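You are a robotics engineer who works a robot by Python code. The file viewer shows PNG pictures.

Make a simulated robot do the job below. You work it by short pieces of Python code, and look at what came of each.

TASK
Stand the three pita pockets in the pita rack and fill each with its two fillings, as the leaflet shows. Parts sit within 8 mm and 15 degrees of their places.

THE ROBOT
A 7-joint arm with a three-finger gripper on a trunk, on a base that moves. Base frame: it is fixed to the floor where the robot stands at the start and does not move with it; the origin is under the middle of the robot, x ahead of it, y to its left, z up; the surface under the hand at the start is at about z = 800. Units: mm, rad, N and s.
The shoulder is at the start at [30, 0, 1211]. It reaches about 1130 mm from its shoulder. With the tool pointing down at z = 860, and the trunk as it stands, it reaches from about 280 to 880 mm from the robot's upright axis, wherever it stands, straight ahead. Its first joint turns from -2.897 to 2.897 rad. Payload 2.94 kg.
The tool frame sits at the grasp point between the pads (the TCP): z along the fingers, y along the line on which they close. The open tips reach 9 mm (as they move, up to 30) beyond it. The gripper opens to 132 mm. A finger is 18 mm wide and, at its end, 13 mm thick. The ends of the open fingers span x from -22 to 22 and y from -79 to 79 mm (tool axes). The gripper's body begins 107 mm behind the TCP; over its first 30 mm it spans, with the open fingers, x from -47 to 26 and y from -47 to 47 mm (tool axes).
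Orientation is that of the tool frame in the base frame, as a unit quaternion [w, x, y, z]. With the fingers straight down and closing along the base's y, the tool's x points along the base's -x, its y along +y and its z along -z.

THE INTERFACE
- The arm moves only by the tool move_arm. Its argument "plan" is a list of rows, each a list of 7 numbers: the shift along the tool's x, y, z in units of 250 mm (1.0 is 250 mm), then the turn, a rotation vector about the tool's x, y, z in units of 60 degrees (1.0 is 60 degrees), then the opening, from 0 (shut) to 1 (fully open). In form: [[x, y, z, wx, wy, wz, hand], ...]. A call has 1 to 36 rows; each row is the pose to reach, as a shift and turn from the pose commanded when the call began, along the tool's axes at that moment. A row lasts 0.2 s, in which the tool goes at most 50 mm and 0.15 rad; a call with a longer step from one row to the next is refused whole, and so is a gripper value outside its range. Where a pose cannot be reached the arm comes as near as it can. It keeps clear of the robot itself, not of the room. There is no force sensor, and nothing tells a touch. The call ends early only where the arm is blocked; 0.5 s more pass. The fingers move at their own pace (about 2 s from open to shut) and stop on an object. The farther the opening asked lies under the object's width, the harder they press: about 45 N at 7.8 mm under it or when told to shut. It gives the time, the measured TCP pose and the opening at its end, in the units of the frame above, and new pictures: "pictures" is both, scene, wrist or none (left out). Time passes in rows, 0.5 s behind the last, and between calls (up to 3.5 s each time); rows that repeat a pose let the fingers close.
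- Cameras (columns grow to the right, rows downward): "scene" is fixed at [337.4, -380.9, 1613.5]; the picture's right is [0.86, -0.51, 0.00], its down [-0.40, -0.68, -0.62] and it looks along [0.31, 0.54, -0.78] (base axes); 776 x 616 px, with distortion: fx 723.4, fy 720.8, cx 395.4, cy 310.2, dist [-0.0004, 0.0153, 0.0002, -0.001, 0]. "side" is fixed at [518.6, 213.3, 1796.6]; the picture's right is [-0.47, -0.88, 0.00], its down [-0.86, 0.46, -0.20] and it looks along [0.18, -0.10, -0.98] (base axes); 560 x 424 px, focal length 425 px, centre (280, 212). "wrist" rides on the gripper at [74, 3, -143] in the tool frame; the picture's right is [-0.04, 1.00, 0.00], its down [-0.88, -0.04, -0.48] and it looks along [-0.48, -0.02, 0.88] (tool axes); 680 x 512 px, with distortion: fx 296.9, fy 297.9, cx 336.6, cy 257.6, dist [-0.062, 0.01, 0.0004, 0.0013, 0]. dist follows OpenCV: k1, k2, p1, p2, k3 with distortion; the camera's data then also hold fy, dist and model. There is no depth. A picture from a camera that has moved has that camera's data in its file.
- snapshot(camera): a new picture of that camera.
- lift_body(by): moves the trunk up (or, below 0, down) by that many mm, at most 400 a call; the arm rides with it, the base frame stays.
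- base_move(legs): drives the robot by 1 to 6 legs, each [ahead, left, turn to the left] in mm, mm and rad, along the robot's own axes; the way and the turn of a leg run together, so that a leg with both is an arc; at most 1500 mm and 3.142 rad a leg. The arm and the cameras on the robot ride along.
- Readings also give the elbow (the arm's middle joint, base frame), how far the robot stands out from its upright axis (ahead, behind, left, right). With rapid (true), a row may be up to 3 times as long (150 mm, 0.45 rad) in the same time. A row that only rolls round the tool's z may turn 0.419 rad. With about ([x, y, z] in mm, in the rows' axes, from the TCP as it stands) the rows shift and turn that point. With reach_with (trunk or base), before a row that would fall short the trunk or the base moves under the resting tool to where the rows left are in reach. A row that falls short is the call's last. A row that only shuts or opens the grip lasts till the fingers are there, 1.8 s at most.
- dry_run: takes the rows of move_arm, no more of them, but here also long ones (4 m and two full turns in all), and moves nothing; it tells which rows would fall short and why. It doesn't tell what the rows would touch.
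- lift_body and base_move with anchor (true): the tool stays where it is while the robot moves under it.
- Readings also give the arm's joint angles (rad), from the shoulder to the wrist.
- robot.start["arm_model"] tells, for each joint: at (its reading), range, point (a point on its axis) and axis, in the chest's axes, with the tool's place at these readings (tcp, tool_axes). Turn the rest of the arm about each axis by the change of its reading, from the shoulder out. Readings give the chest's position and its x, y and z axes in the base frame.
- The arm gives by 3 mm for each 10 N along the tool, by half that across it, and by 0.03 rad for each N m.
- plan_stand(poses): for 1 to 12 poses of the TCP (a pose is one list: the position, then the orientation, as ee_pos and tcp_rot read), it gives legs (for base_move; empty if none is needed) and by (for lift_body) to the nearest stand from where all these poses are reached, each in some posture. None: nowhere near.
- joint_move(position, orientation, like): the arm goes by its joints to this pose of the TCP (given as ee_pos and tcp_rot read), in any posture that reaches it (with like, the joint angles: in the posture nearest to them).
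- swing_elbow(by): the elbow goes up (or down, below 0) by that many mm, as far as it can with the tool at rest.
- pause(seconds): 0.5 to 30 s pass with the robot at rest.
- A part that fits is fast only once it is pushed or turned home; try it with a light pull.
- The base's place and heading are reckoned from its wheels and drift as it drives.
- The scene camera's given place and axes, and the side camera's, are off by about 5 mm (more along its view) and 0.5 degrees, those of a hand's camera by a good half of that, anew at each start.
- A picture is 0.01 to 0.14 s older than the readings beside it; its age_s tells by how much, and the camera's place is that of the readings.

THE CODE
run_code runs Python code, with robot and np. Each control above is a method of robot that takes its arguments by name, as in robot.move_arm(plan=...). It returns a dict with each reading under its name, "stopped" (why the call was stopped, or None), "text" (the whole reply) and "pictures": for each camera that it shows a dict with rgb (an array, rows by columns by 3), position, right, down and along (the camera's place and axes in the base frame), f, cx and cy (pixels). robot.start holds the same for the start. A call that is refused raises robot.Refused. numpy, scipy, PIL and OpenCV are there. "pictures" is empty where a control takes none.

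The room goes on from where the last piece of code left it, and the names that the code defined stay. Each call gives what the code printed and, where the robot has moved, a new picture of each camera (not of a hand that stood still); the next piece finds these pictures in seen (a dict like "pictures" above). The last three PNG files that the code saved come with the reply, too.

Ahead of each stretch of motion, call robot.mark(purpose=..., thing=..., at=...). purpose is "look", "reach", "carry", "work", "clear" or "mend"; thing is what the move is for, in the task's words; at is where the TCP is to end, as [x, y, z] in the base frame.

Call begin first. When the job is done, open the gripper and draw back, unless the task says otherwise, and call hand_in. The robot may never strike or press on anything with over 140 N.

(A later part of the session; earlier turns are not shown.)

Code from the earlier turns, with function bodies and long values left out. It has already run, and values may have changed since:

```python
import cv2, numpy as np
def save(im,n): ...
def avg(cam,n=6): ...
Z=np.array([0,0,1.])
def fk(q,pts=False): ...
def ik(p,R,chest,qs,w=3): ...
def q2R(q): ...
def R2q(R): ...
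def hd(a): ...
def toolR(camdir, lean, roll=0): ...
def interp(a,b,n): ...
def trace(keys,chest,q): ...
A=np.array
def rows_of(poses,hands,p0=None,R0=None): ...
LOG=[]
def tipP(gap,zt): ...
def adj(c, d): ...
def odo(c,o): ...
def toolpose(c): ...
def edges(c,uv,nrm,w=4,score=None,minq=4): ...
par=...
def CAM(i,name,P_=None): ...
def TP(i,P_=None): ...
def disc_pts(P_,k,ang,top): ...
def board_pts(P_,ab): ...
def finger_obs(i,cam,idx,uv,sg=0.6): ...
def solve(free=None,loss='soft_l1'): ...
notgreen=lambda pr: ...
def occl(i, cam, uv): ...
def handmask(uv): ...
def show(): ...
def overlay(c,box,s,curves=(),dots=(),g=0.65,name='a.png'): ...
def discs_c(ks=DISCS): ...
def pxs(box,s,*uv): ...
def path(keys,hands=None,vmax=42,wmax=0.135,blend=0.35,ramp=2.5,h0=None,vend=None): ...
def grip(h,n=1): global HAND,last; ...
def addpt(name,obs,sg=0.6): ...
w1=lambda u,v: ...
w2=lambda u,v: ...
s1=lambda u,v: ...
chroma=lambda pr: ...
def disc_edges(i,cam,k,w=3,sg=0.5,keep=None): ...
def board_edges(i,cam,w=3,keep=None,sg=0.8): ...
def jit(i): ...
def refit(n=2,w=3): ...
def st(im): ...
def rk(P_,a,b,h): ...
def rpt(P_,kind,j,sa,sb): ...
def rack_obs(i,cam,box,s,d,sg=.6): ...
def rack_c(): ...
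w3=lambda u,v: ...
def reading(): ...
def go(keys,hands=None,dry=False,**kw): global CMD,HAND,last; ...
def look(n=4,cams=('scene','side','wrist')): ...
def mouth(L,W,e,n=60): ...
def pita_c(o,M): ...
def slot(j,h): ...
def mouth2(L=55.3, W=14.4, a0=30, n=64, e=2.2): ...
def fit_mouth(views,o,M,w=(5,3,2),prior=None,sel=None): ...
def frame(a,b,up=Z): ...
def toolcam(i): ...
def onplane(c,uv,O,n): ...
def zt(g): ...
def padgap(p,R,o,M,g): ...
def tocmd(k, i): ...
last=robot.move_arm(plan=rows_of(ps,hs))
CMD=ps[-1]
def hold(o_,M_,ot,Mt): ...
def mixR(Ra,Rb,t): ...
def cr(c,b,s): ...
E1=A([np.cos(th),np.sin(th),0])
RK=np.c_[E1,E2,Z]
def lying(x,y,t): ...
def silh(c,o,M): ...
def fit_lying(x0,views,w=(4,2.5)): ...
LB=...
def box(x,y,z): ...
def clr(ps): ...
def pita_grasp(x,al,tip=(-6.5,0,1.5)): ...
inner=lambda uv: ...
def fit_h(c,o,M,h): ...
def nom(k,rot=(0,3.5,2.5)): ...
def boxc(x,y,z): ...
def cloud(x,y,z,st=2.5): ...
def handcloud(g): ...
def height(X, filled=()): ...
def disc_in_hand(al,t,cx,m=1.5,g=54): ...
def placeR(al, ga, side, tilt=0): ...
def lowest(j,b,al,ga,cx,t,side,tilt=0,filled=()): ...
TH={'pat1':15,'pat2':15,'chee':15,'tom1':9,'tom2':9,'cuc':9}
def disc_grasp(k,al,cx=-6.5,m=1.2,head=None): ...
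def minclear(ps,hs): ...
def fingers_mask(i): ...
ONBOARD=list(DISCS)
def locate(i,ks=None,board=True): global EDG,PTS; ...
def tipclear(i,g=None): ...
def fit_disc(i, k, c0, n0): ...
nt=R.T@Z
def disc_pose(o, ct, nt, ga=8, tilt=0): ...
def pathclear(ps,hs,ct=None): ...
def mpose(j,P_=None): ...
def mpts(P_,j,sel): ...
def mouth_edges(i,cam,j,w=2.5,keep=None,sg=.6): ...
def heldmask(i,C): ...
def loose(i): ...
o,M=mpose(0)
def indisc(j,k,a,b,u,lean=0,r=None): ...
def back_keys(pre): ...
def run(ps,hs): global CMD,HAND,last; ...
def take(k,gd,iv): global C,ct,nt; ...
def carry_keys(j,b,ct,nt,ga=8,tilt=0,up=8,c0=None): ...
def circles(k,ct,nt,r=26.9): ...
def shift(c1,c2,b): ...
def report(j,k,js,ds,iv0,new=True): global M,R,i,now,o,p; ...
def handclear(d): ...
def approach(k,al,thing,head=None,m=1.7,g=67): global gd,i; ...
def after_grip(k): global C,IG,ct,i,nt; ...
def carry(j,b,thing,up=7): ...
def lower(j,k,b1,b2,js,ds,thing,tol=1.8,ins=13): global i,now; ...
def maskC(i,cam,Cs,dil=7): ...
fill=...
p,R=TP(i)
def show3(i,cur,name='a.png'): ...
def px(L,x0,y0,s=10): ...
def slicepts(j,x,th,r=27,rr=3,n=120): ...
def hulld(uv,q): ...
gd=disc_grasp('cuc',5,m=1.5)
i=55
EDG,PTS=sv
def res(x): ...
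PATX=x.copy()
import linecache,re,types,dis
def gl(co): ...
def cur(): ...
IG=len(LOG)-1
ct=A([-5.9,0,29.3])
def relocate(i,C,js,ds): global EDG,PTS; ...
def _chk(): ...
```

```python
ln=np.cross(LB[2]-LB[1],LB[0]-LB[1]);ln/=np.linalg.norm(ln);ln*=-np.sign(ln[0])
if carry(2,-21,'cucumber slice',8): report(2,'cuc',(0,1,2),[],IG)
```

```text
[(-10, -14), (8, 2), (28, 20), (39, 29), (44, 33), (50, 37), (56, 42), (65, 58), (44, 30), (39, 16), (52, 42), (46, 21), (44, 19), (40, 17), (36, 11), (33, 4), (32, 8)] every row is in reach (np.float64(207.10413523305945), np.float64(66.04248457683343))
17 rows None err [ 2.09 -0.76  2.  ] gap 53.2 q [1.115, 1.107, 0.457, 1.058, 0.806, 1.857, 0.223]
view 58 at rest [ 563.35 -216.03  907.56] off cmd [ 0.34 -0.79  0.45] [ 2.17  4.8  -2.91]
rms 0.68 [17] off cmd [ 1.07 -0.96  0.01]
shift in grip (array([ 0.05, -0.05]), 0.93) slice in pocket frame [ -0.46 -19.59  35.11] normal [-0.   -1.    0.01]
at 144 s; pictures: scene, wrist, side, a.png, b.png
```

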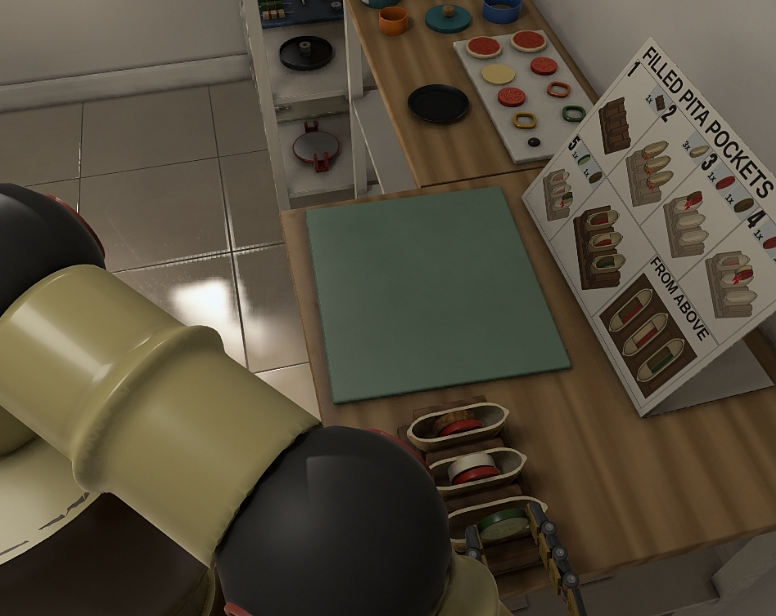

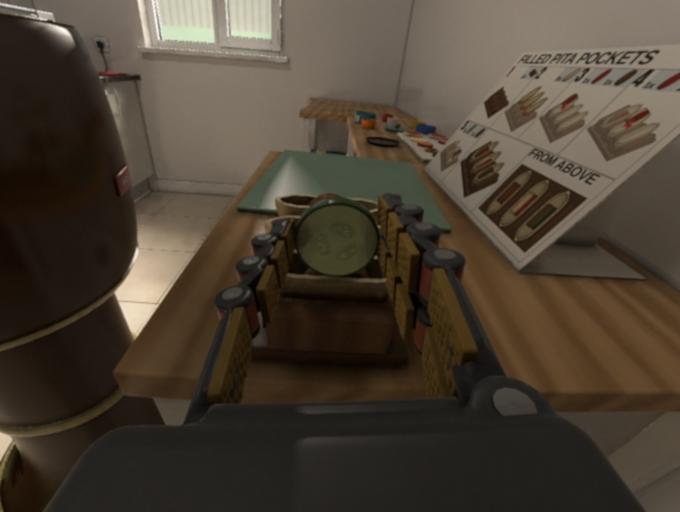

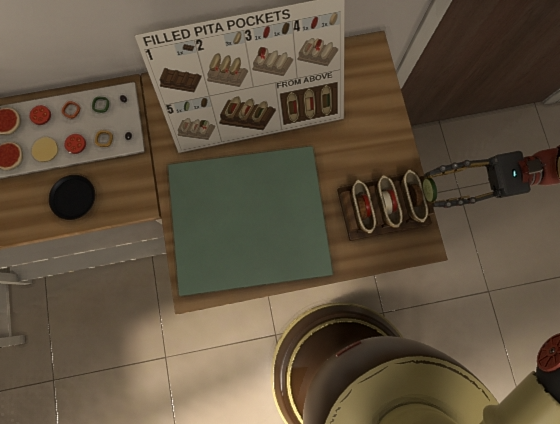

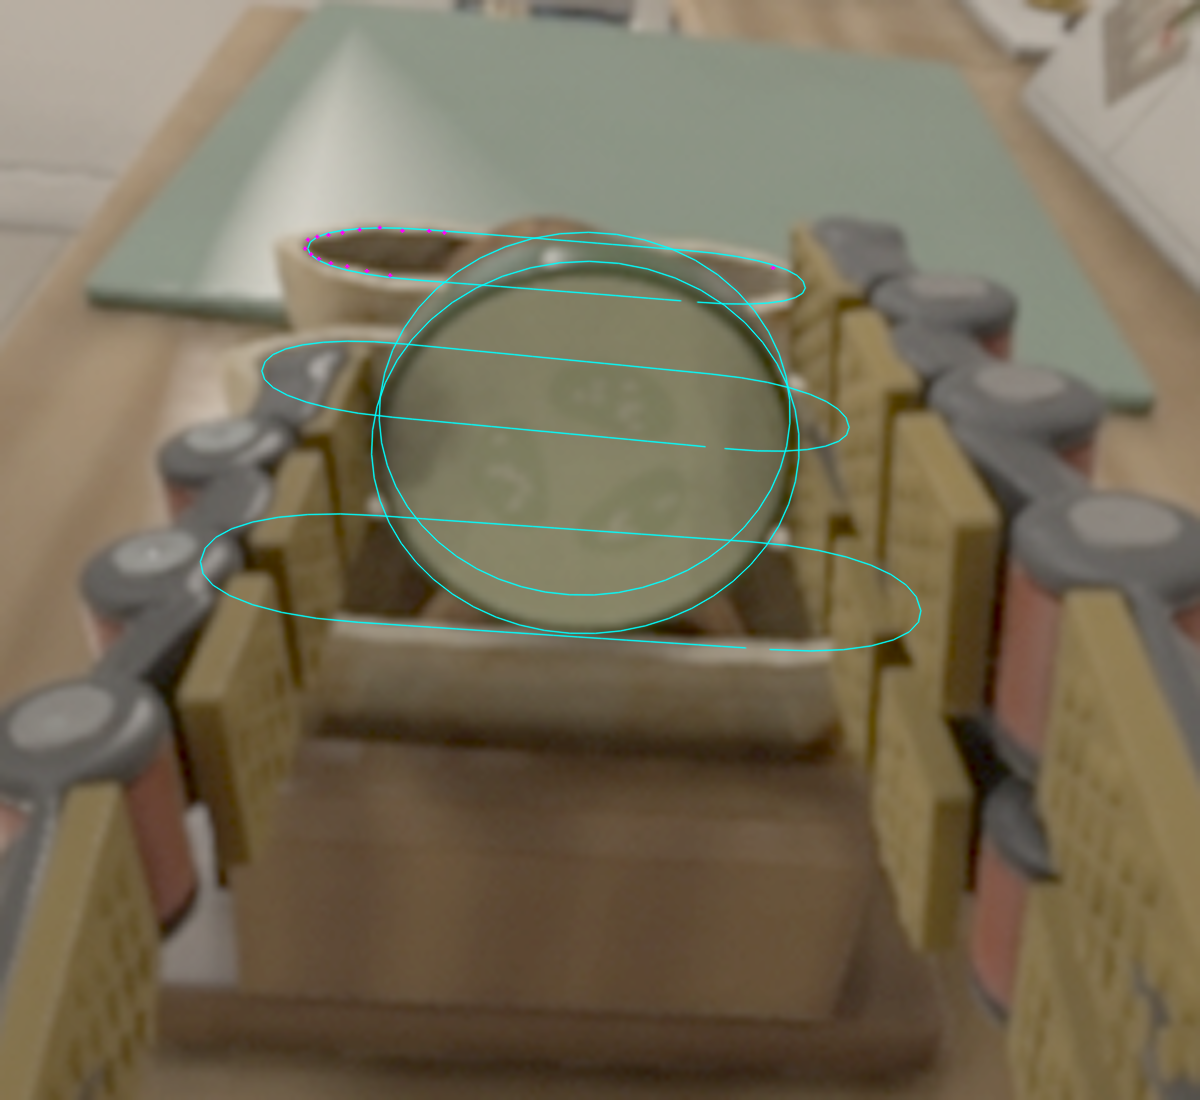

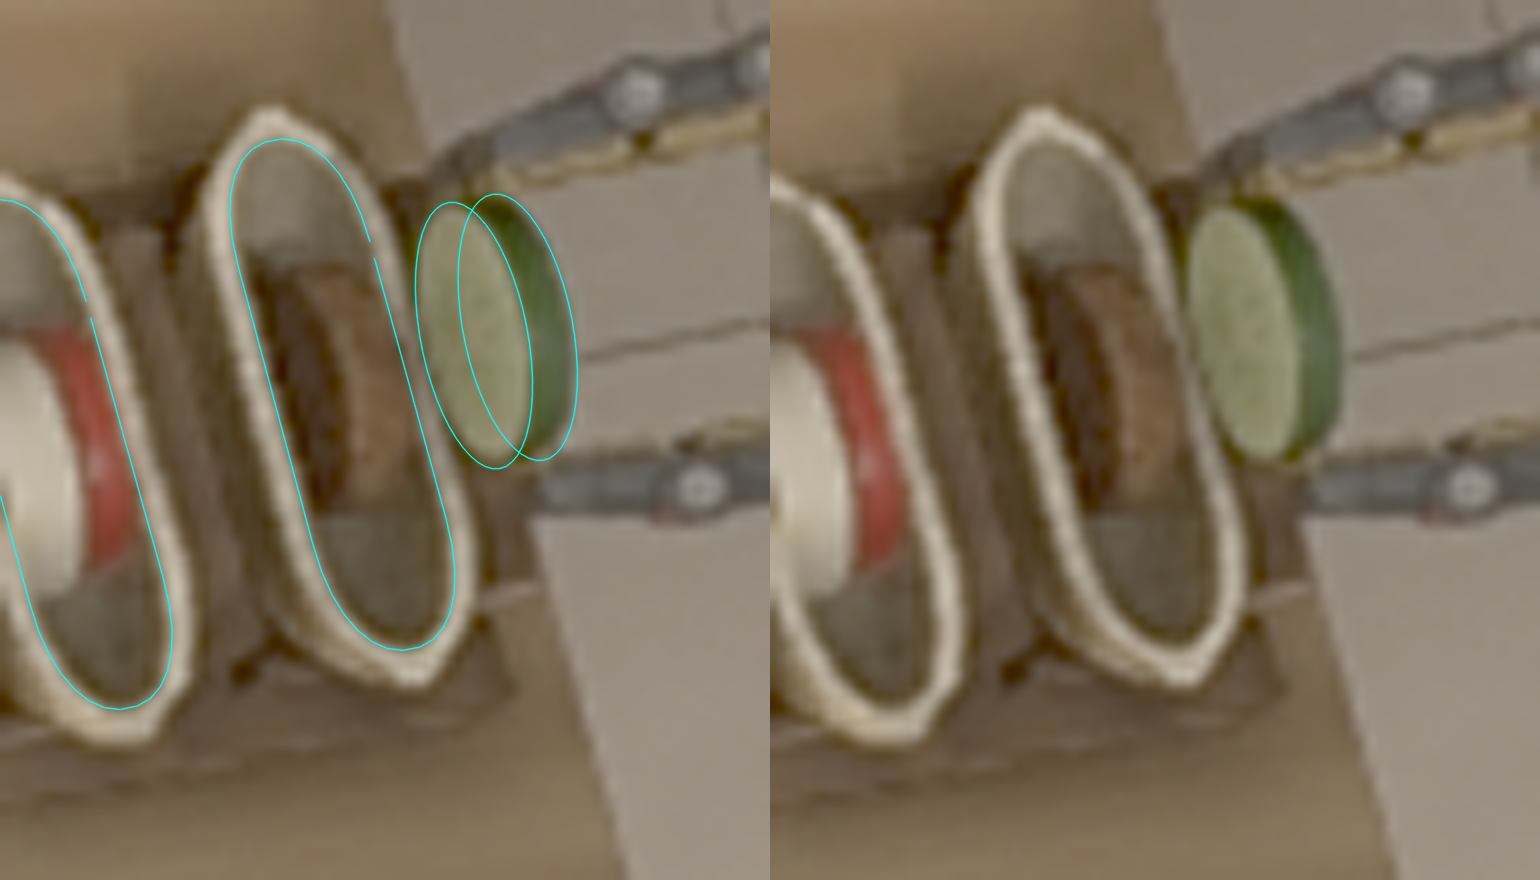

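```python
nw=RK.T@(p+R@ct-o);print(nw)
k1=(CMD[0]+RK@(A([1.0,-21.0,28.4])-nw),CMD[1]);k2=(CMD[0]+RK@(A([1.5,-6.7,28.4])-nw),CMD[1])
robot.mark(purpose='mend',thing='patty',at=k2[0].tolist())
go([k1,k2],vmax=4,ramp=1.8,blend=.3)
report(2,'cuc',(0,1,2),[],IG);print('rack axes',RK.T@(p+R@ct-o))
overlay(CAM(i,'scene'),(445,470,560,560),9,[],name='c.png',g=.5)
```

```text
[ -0.61 -19.94  34.91]
8 rows; stopped None pos [ 570.3 -203.7  901.4] err [ 1.54 -0.57  0.8 ] rot err mrad [ 1.7   4.53 -0.5 ] gap 53.2 q [1.1, 1.105, 0.469, 1.07, 0.817, 1.836, 0.213] chest [161.4, 126.0, 1211.2]
view 59 at rest [ 571.23 -203.61  902.29] off cmd [ 2.47 -0.48  1.7 ] [ 1.34  3.92 -2.92]
rms 0.83 [18] off cmd [ 1.94 -0.91  0.  ]
shift in grip (array([-0.05, -0.05]), 0.93) slice in pocket frame [ 2.37 -6.35 28.43] normal [-0.   -1.    0.01]
rack axes [ 2.34 -6.66 28.36]
at 146 s; pictures: scene, wrist, side, a.png, b.png, c.png
```

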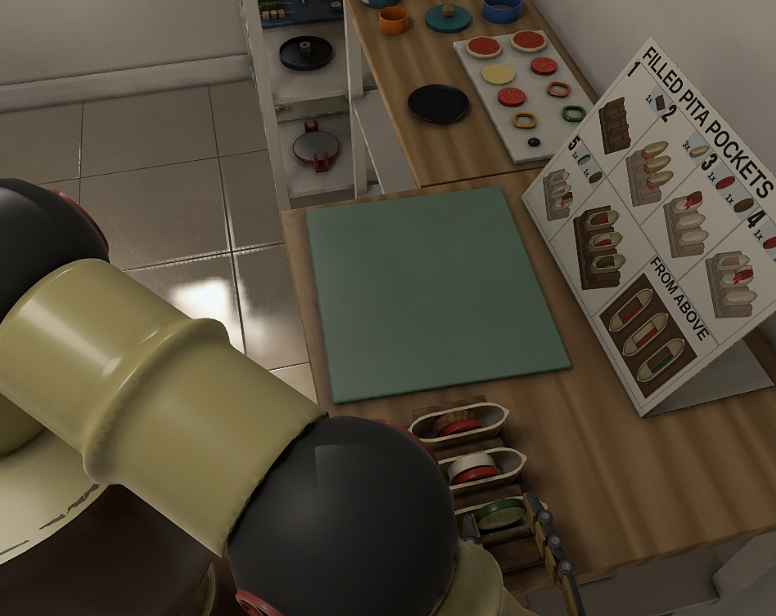

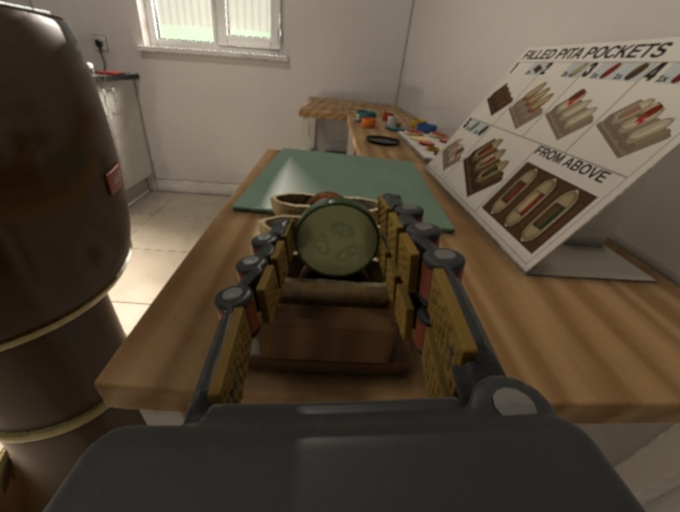

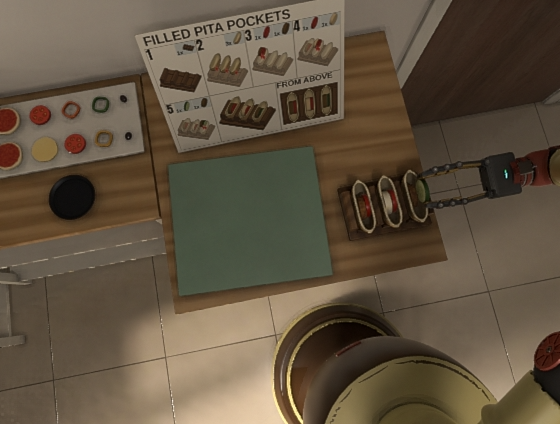

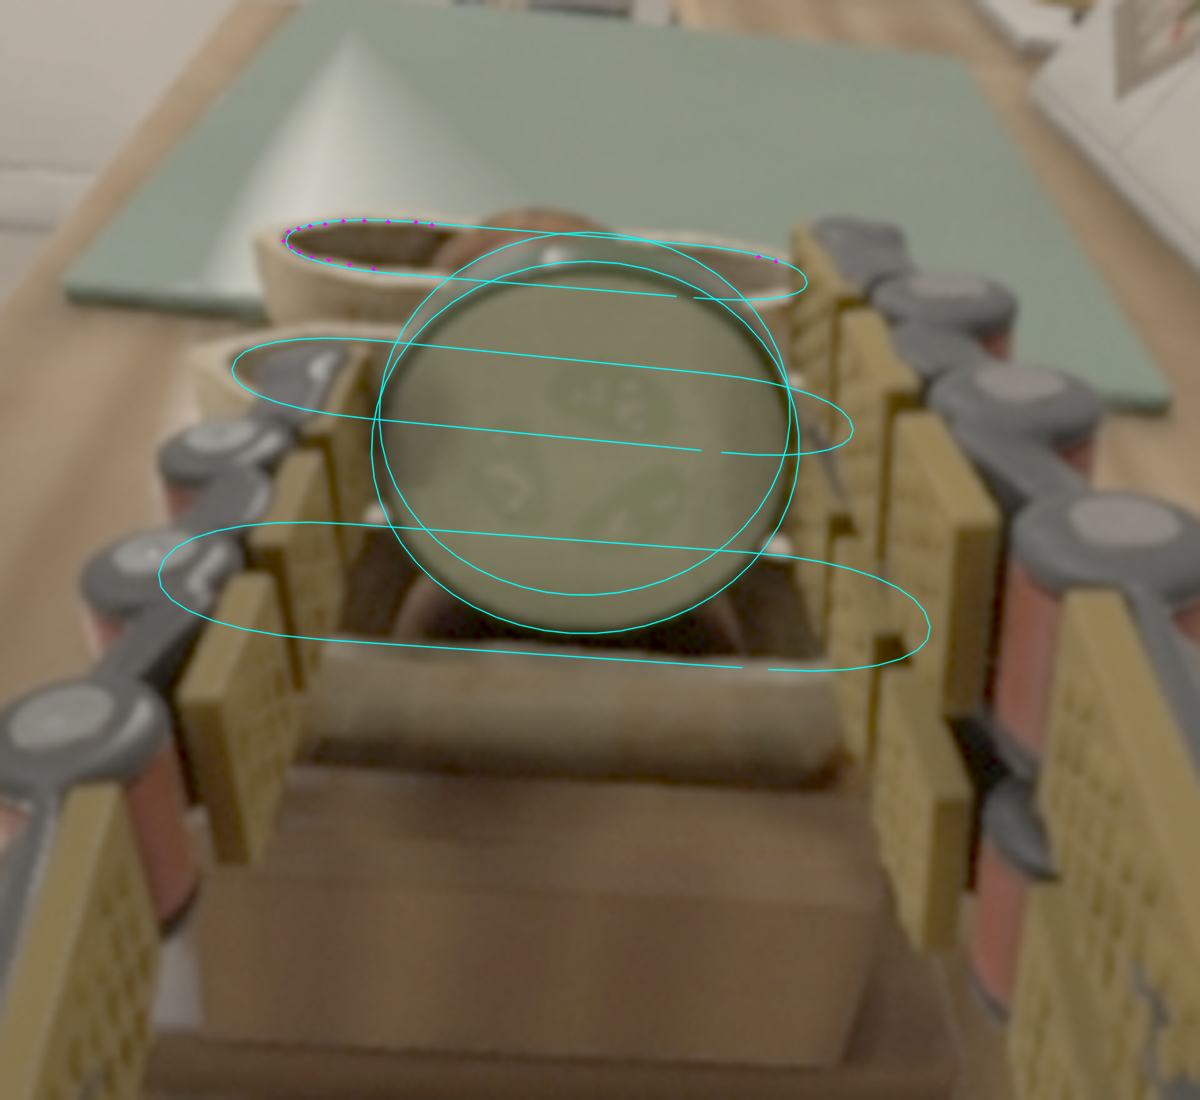

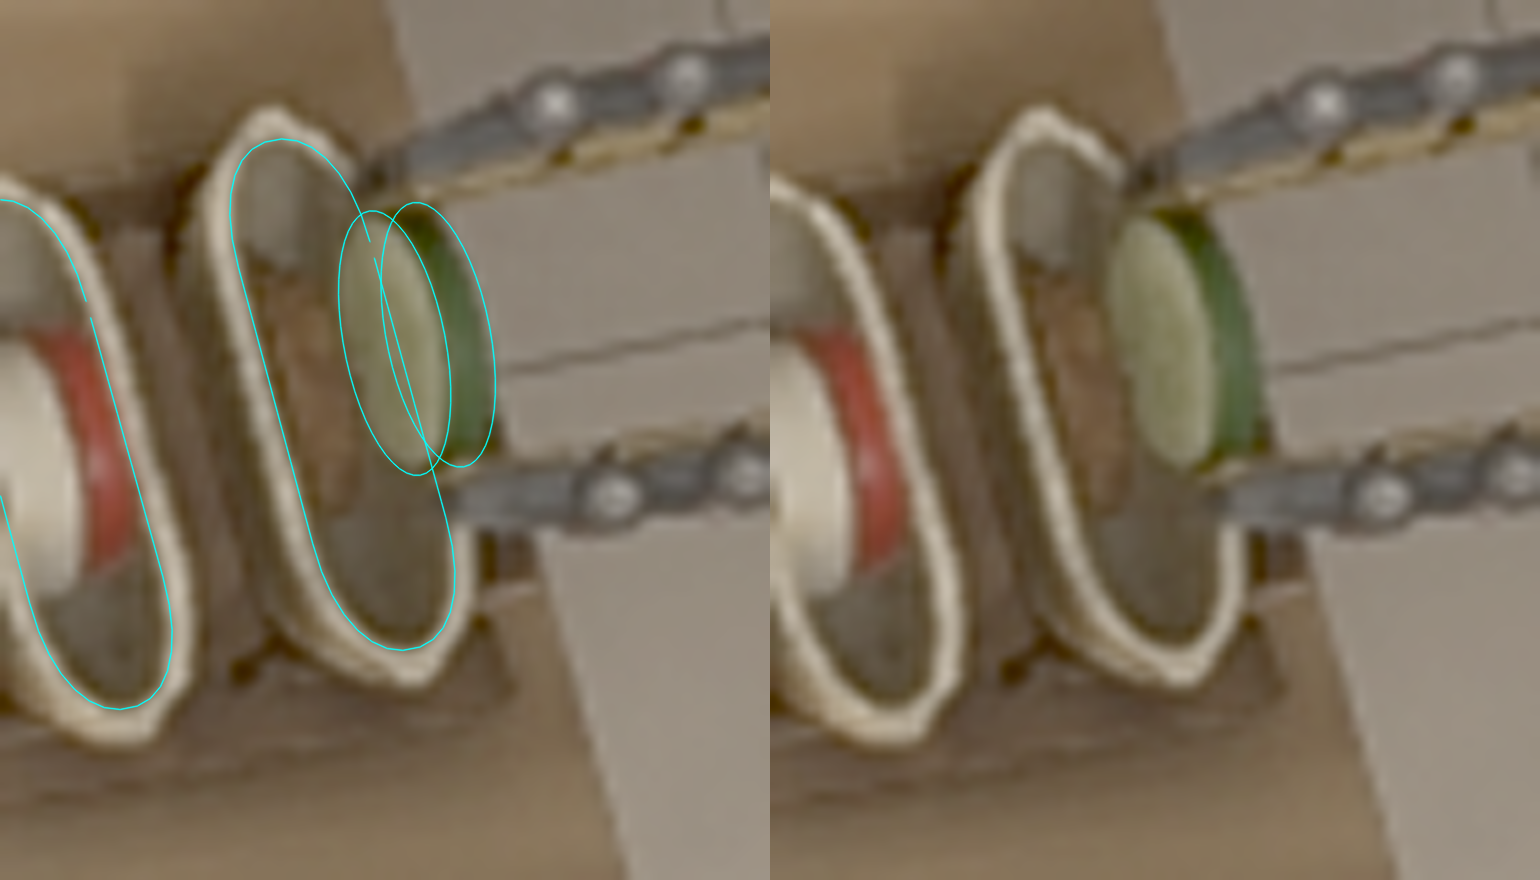

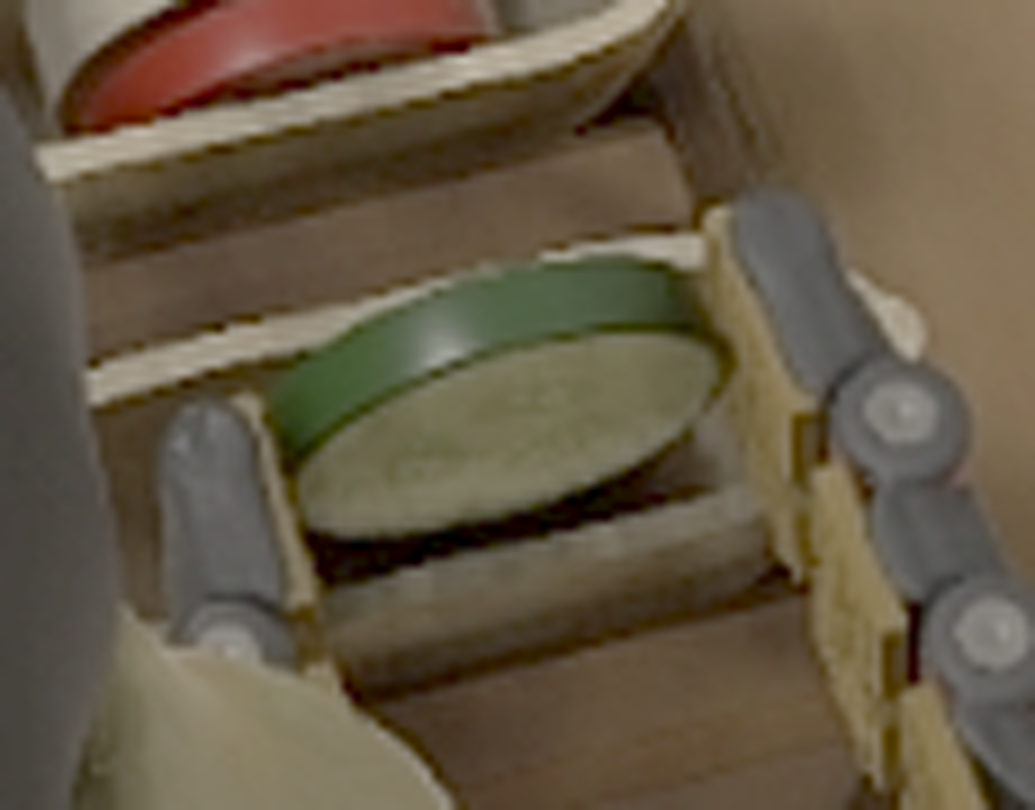

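```python
def _v():
    rows=[]
    for b,le in((5.4,0),(2.6,-7)):
        S_=slicepts(2,[4.2,b,-19,le,0],14.8,r=26.4);cv_=[S_[1],S_[4]]
        rows.append(np.hstack([overlay(CAM(59,'wrist'),(290,250,385,290),12,cv_,name=None,g=.33),overlay(CAM(59,'side'),(398,176,438,216),12,cv_,name=None,g=.45)]))
    rows.append(np.hstack([overlay(CAM(59,'wrist'),(290,250,385,290),12,[],name=None,g=.33),overlay(CAM(59,'side'),(398,176,438,216),12,[],name=None,g=.45)]))
    save(np.vstack(rows),'a.png')
_v()
```

```text
at 146 s; pictures: a.png
```

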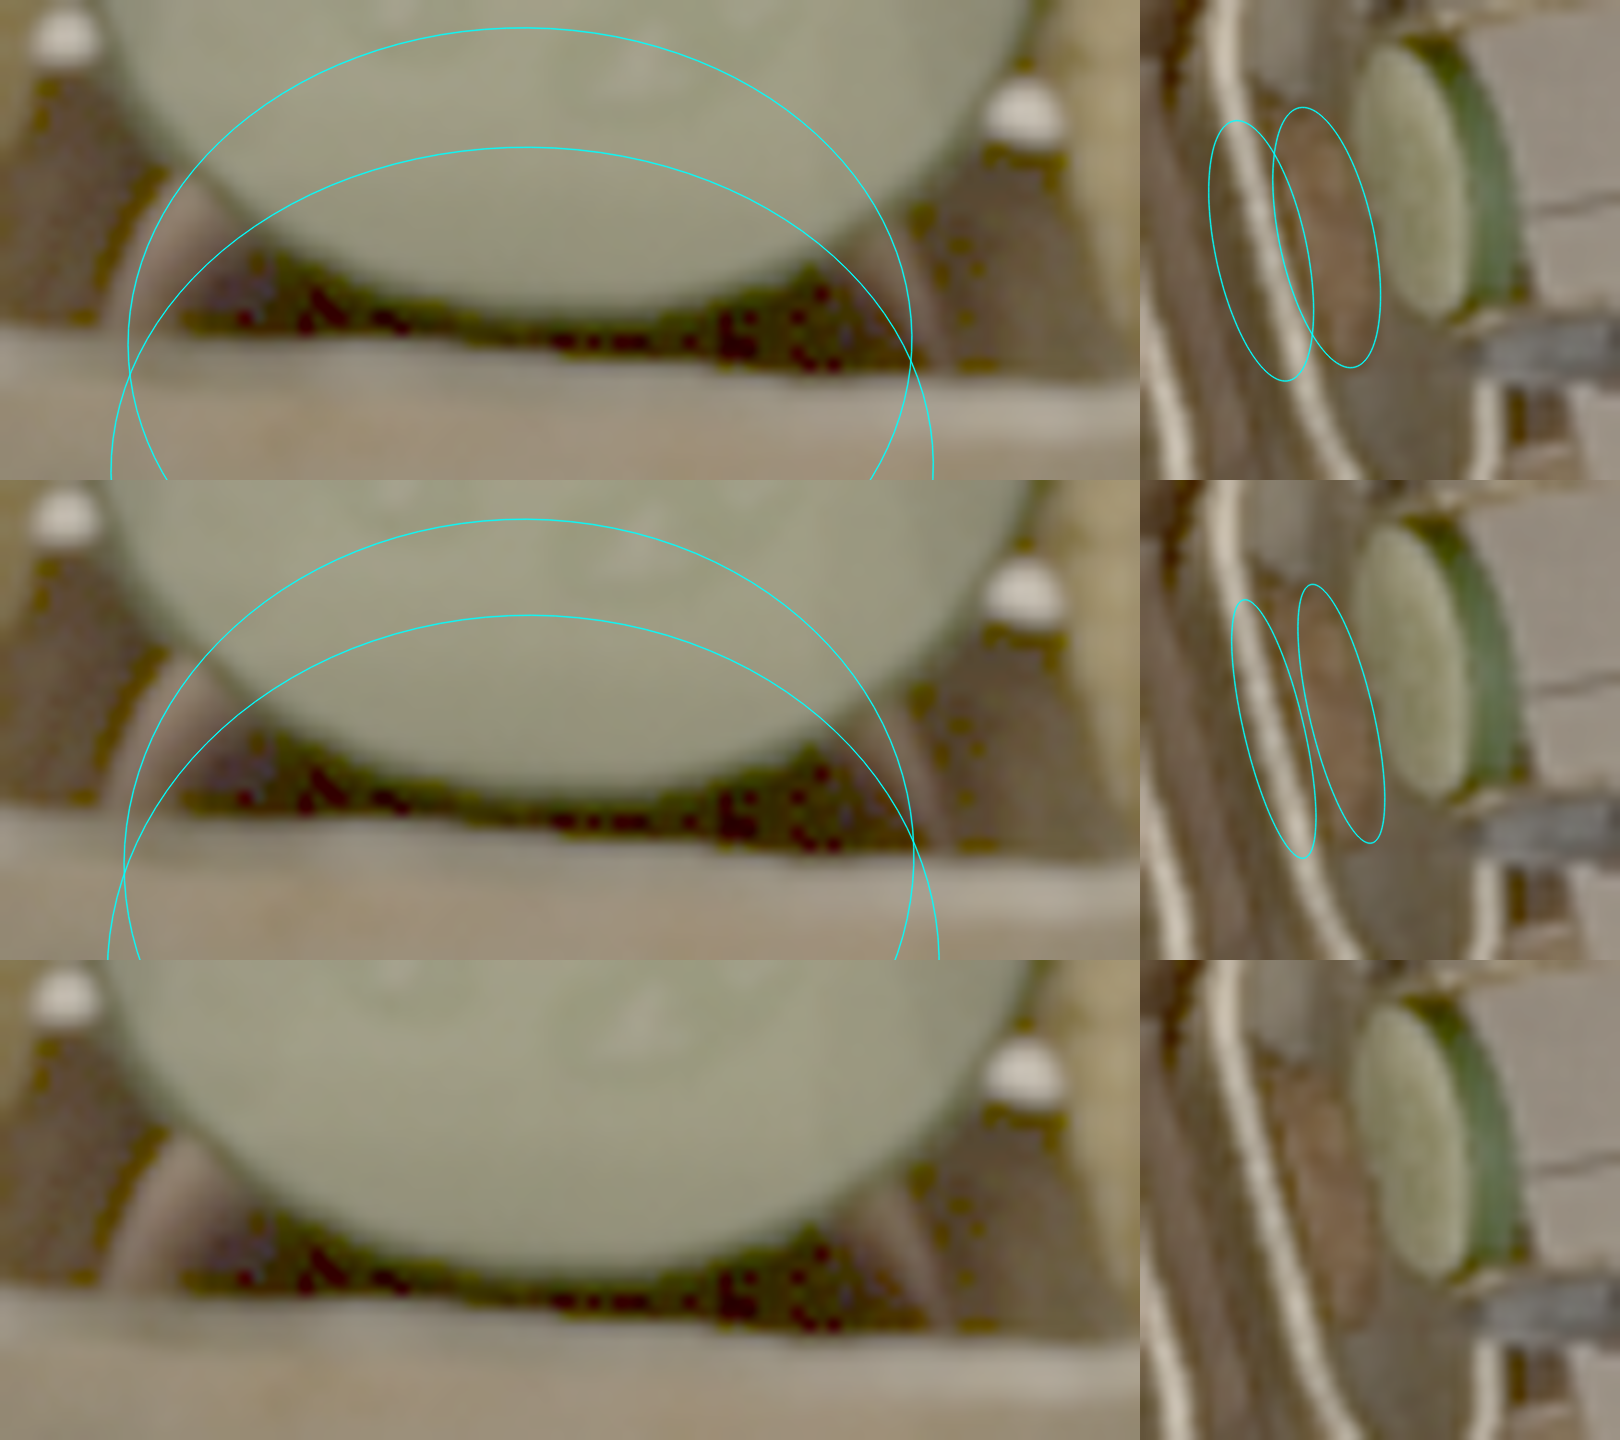

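```python
robot.mark(purpose='carry',thing='cucumber slice',at=(CMD[0]-Z*15-E1*2).tolist())
lower(2,'cuc',-7.0,-7.1,(0,1,2),[],'cucumber slice',tol=1.9,ins=12.5)
```

```text
now [ 2.34 -6.66 28.36] hand clear -0.1
5 rows; stopped None pos [ 567.9 -204.1  887.1] err [ 1.51 -1.21  1.06] rot err mrad [ 1.7   4.53 -0.5 ] gap 53.2 q [1.103, 1.134, 0.469, 1.051, 0.813, 1.831, 0.204] chest [161.2, 125.9, 1211.2]
view 60 at rest [ 567.76 -202.16  886.17] off cmd [1.36 0.73 0.13] [ 1.    3.51 -1.34]
rms 0.96 [26, 11] off cmd [ 1.05 -0.02 -0.71]
shift in grip (array([ 0.25, -0.55]), 0.62) slice in pocket frame [-0.88 -6.06 13.21] normal [ 0.   -1.    0.01]
in rack axes [-0.92 -6.19 13.15]
gap 62.9 None [ 566.39 -202.89  886.04]
view 61 at rest [ 567.13 -201.78  886.31] off cmd [0.74 1.11 0.27] [ 0.91  6.59 -1.6 ]
at 148 s; pictures: scene, wrist, side, a.png, b.png, c.png
```

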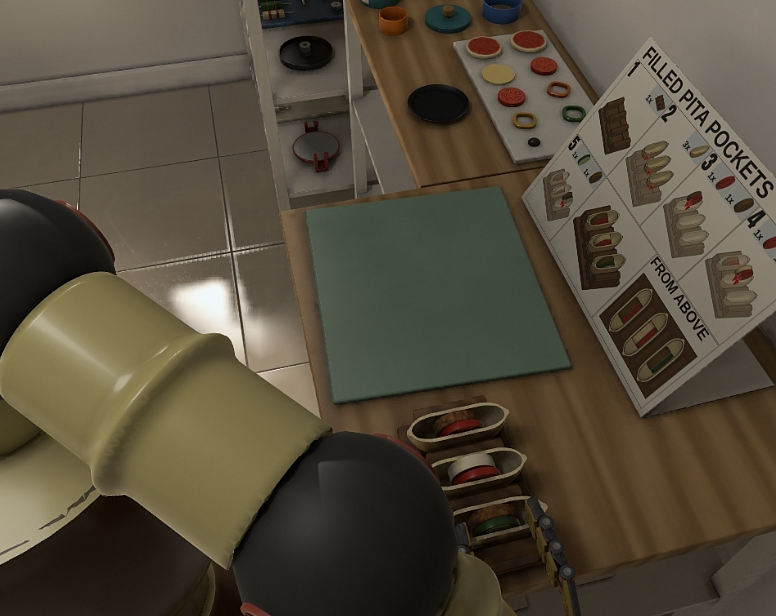

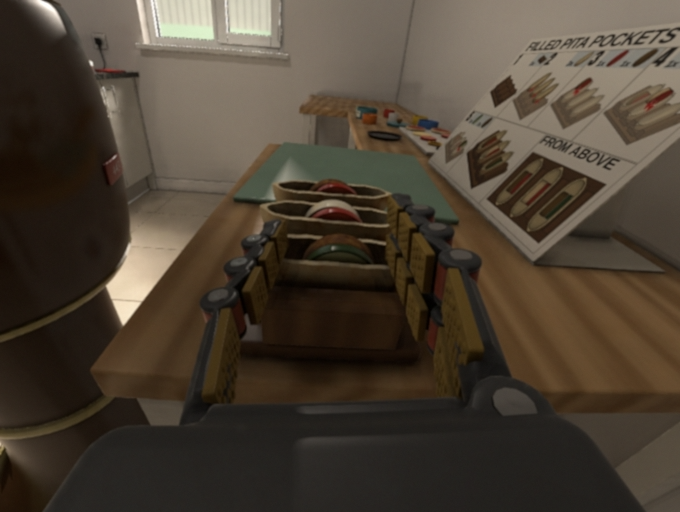

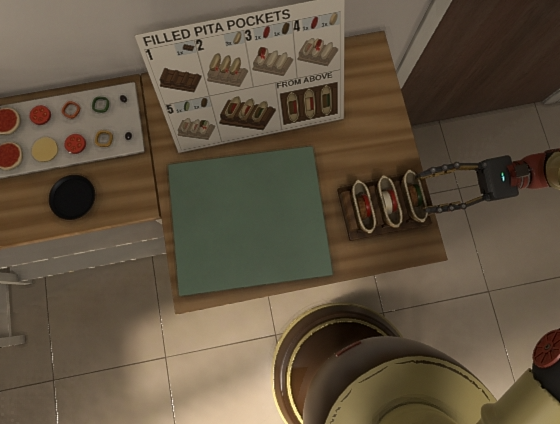

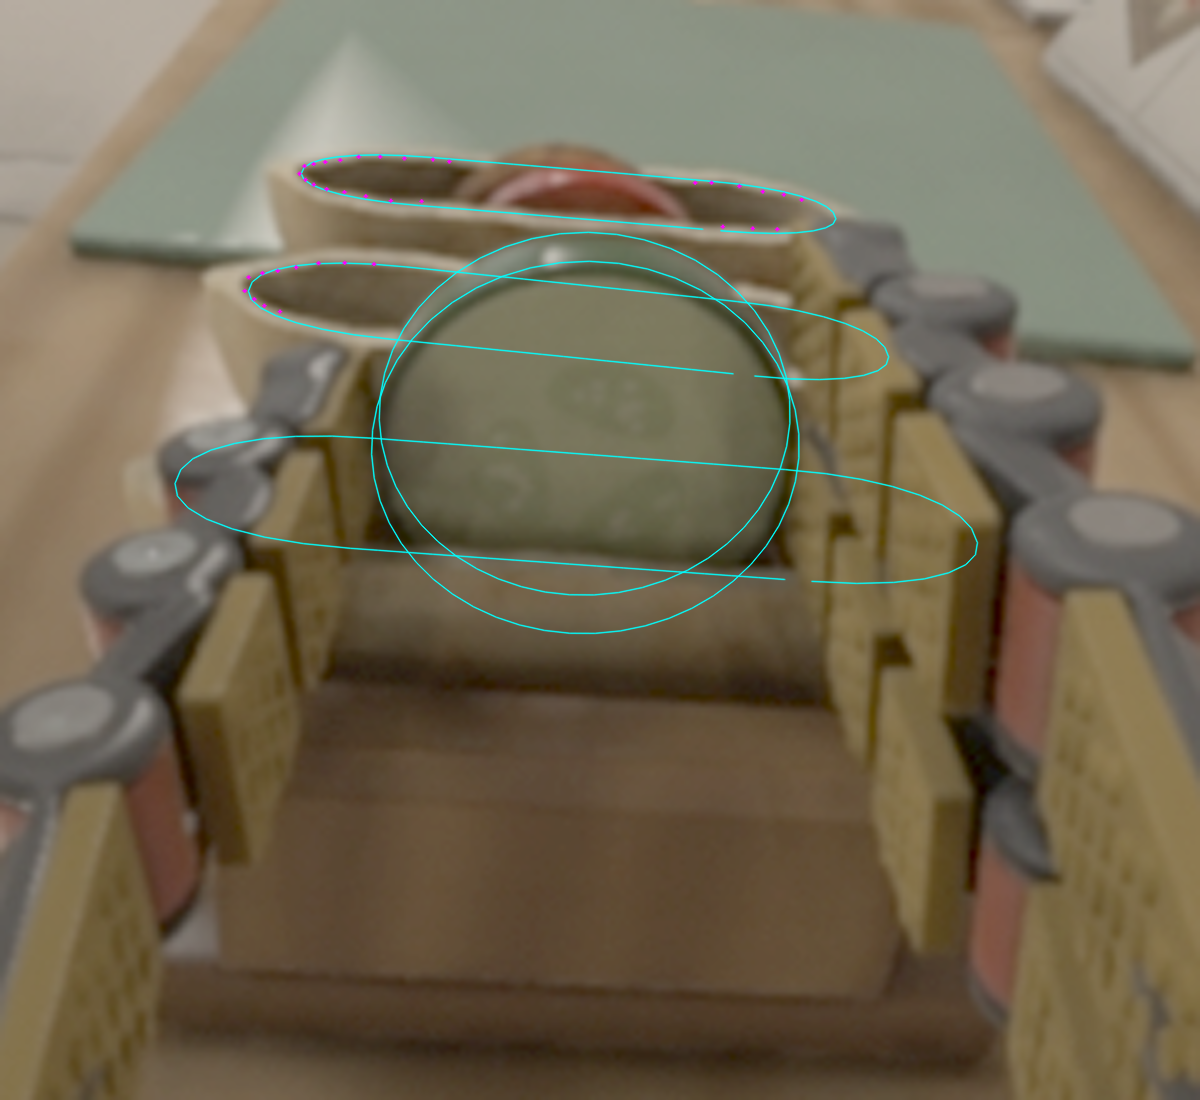

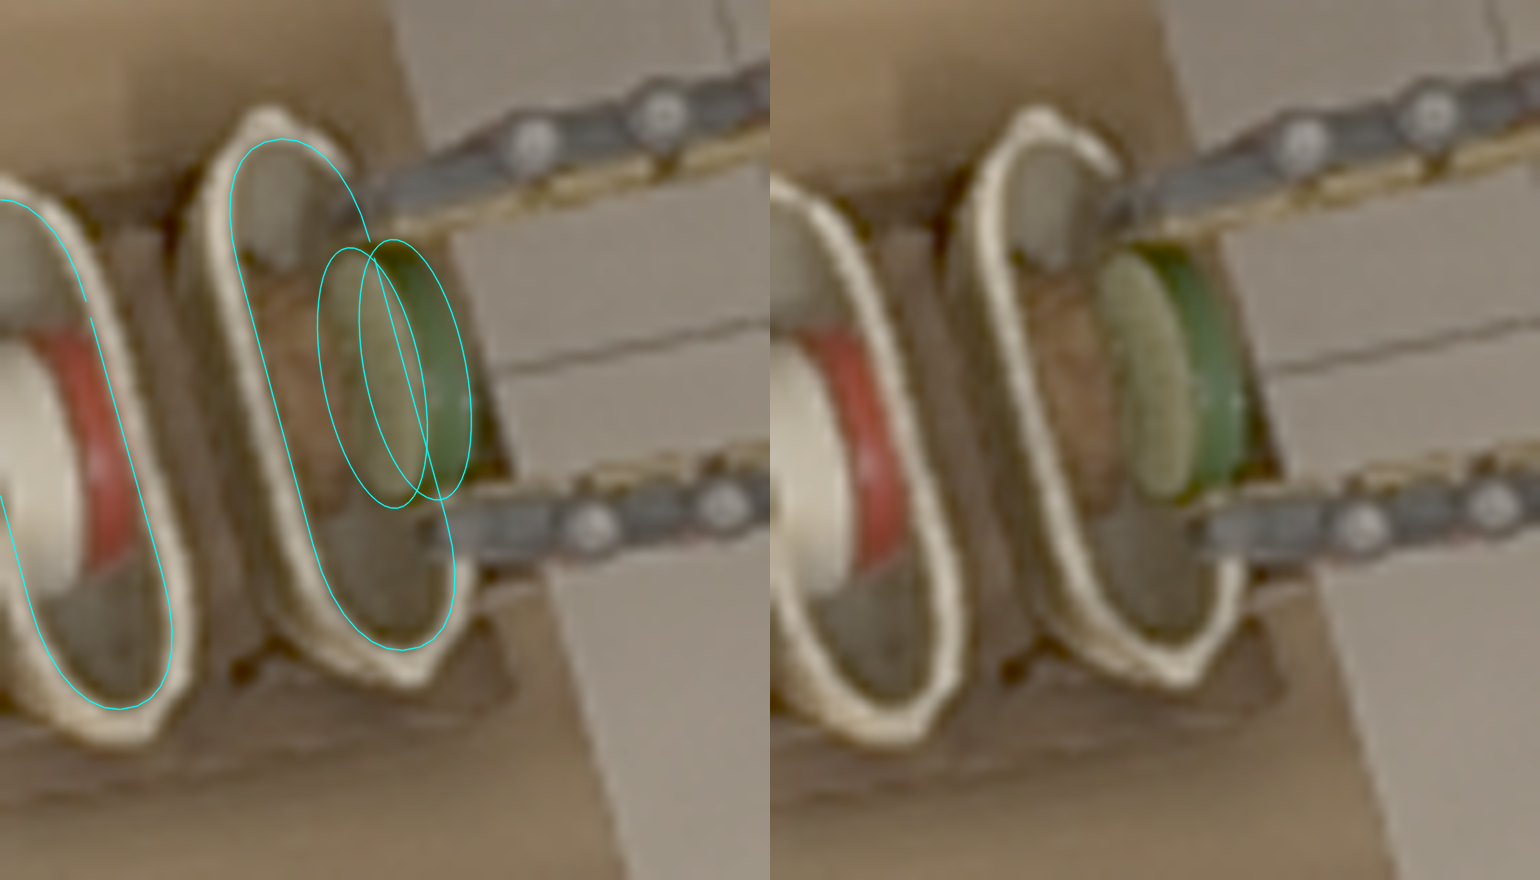

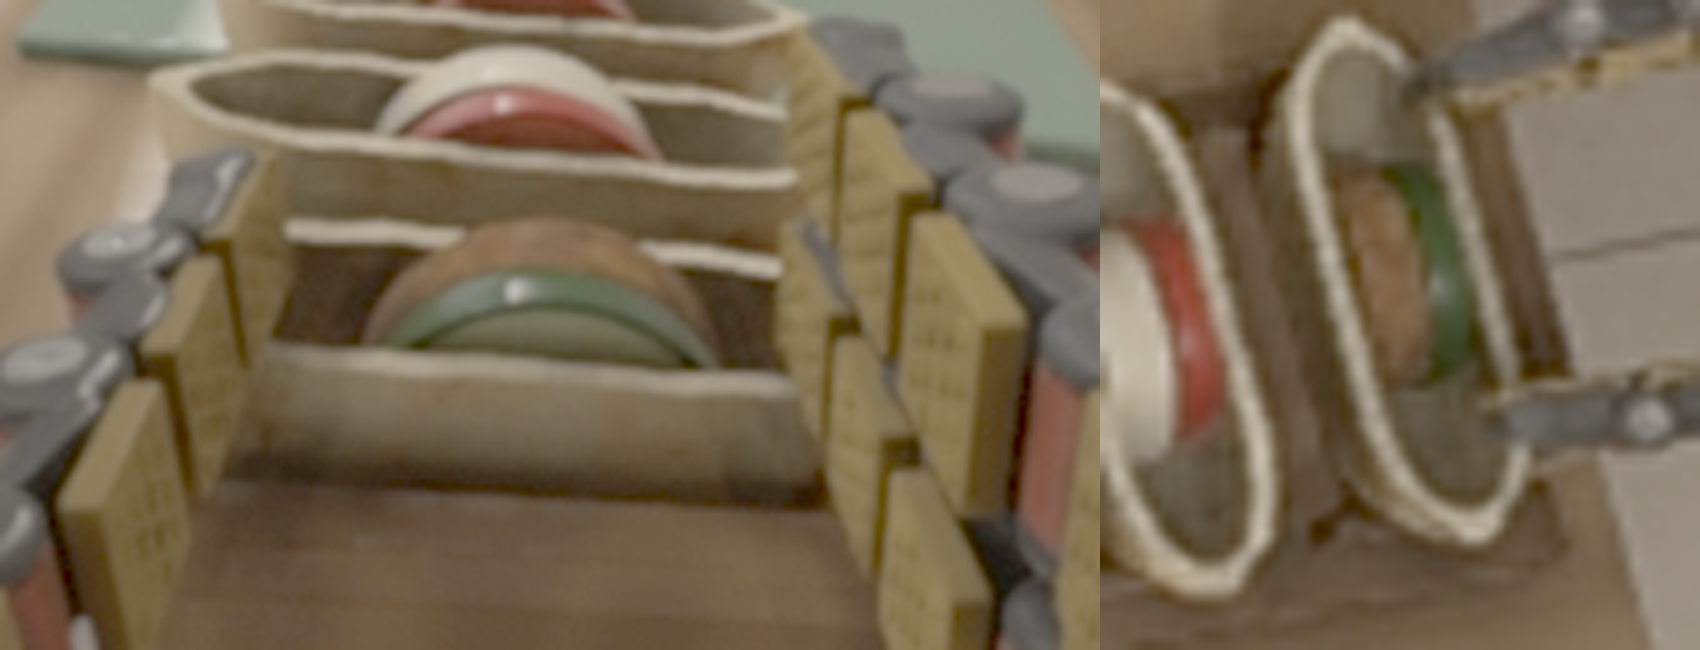

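```python
def _final():
    global EDG,PTS
    i=61;loose(i);fmk=fingers_mask(i)
    G={('pat2',0):[0,6,-20,0,0],('tom1',0):[1,-6,-20,0,0],('chee',1):[0,6.5,-20,0,0],('tom2',1):[2,-7,-20,0,0],('pat1',2):[4,5,-19,0,0],('cuc',2):[4,-7,-19,0,0]}
    al=[np.concatenate(slicepts(j,x_,TH[k],rr=1)) for (k,j),x_ in G.items()]
    mk={c:maskC(i,c,al,5 if c=='wrist' else 3) for c in('wrist','side','scene')};sv=(EDG,PTS)
    for w in(3,2):
        EDG,PTS=[],[]
        for j in range(3):
            mouth_edges(i,'wrist',j,w,lambda uv:fmk(uv)&mk['wrist'](uv))
            mouth_edges(i,'side',j,1.5,lambda uv:mk['side'](uv)&((uv[:,0]<418)|(uv[:,1]>213)))
        for j in(0,1):mouth_edges(55,'scene',j,2,mk['scene'])
        mouth_edges(i,'scene',2,2,lambda uv:mk['scene'](uv)&(uv[:,0]>472)&(uv[:,0]<524))
        r=solve(['j61','m0','m1','m2'])
    EDG,PTS=sv;print(r,[(par['m%d'%j][:3].round(1).tolist(),np.degrees(par['m%d'%j][3:]).round(1).tolist()) for j in range(3)])
    cv_=[]
    for (k,j),x_ in G.items():
        S_=slicepts(j,x_,TH[k],r=26.6,rr=3 if k[0]=='p' else .5);cv_+=[S_[1][:61],S_[4][:61]]
    overlay(CAM(i,'wrist'),(285,170,385,275),11,cv_,name='a.png',g=.45)
    save(np.hstack([overlay(CAM(i,'scene'),(425,400,535,545),7,cv_,name=None,g=.5),overlay(CAM(i,'scene'),(425,400,535,545),7,[],name=None,g=.5)]),'b.png')
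    save(np.vstack([overlay(CAM(i,'side'),(345,165,440,240),9,cv_,name=None,g=.5),overlay(CAM(i,'side'),(345,165,440,240),9,[],name=None,g=.5)]),'c.png')
_final()
```

```text
0.5663529118697949 [([-0.3, 1.6, 1.2], [-2.1, 0.1, -0.3]), ([-0.7, 0.7, 1.5], [-1.3, 1.6, -0.1]), ([-0.1, 0.1, 1.3], [-0.6, -0.2, -0.4])]
at 148 s; pictures: a.png, b.png, c.png
```

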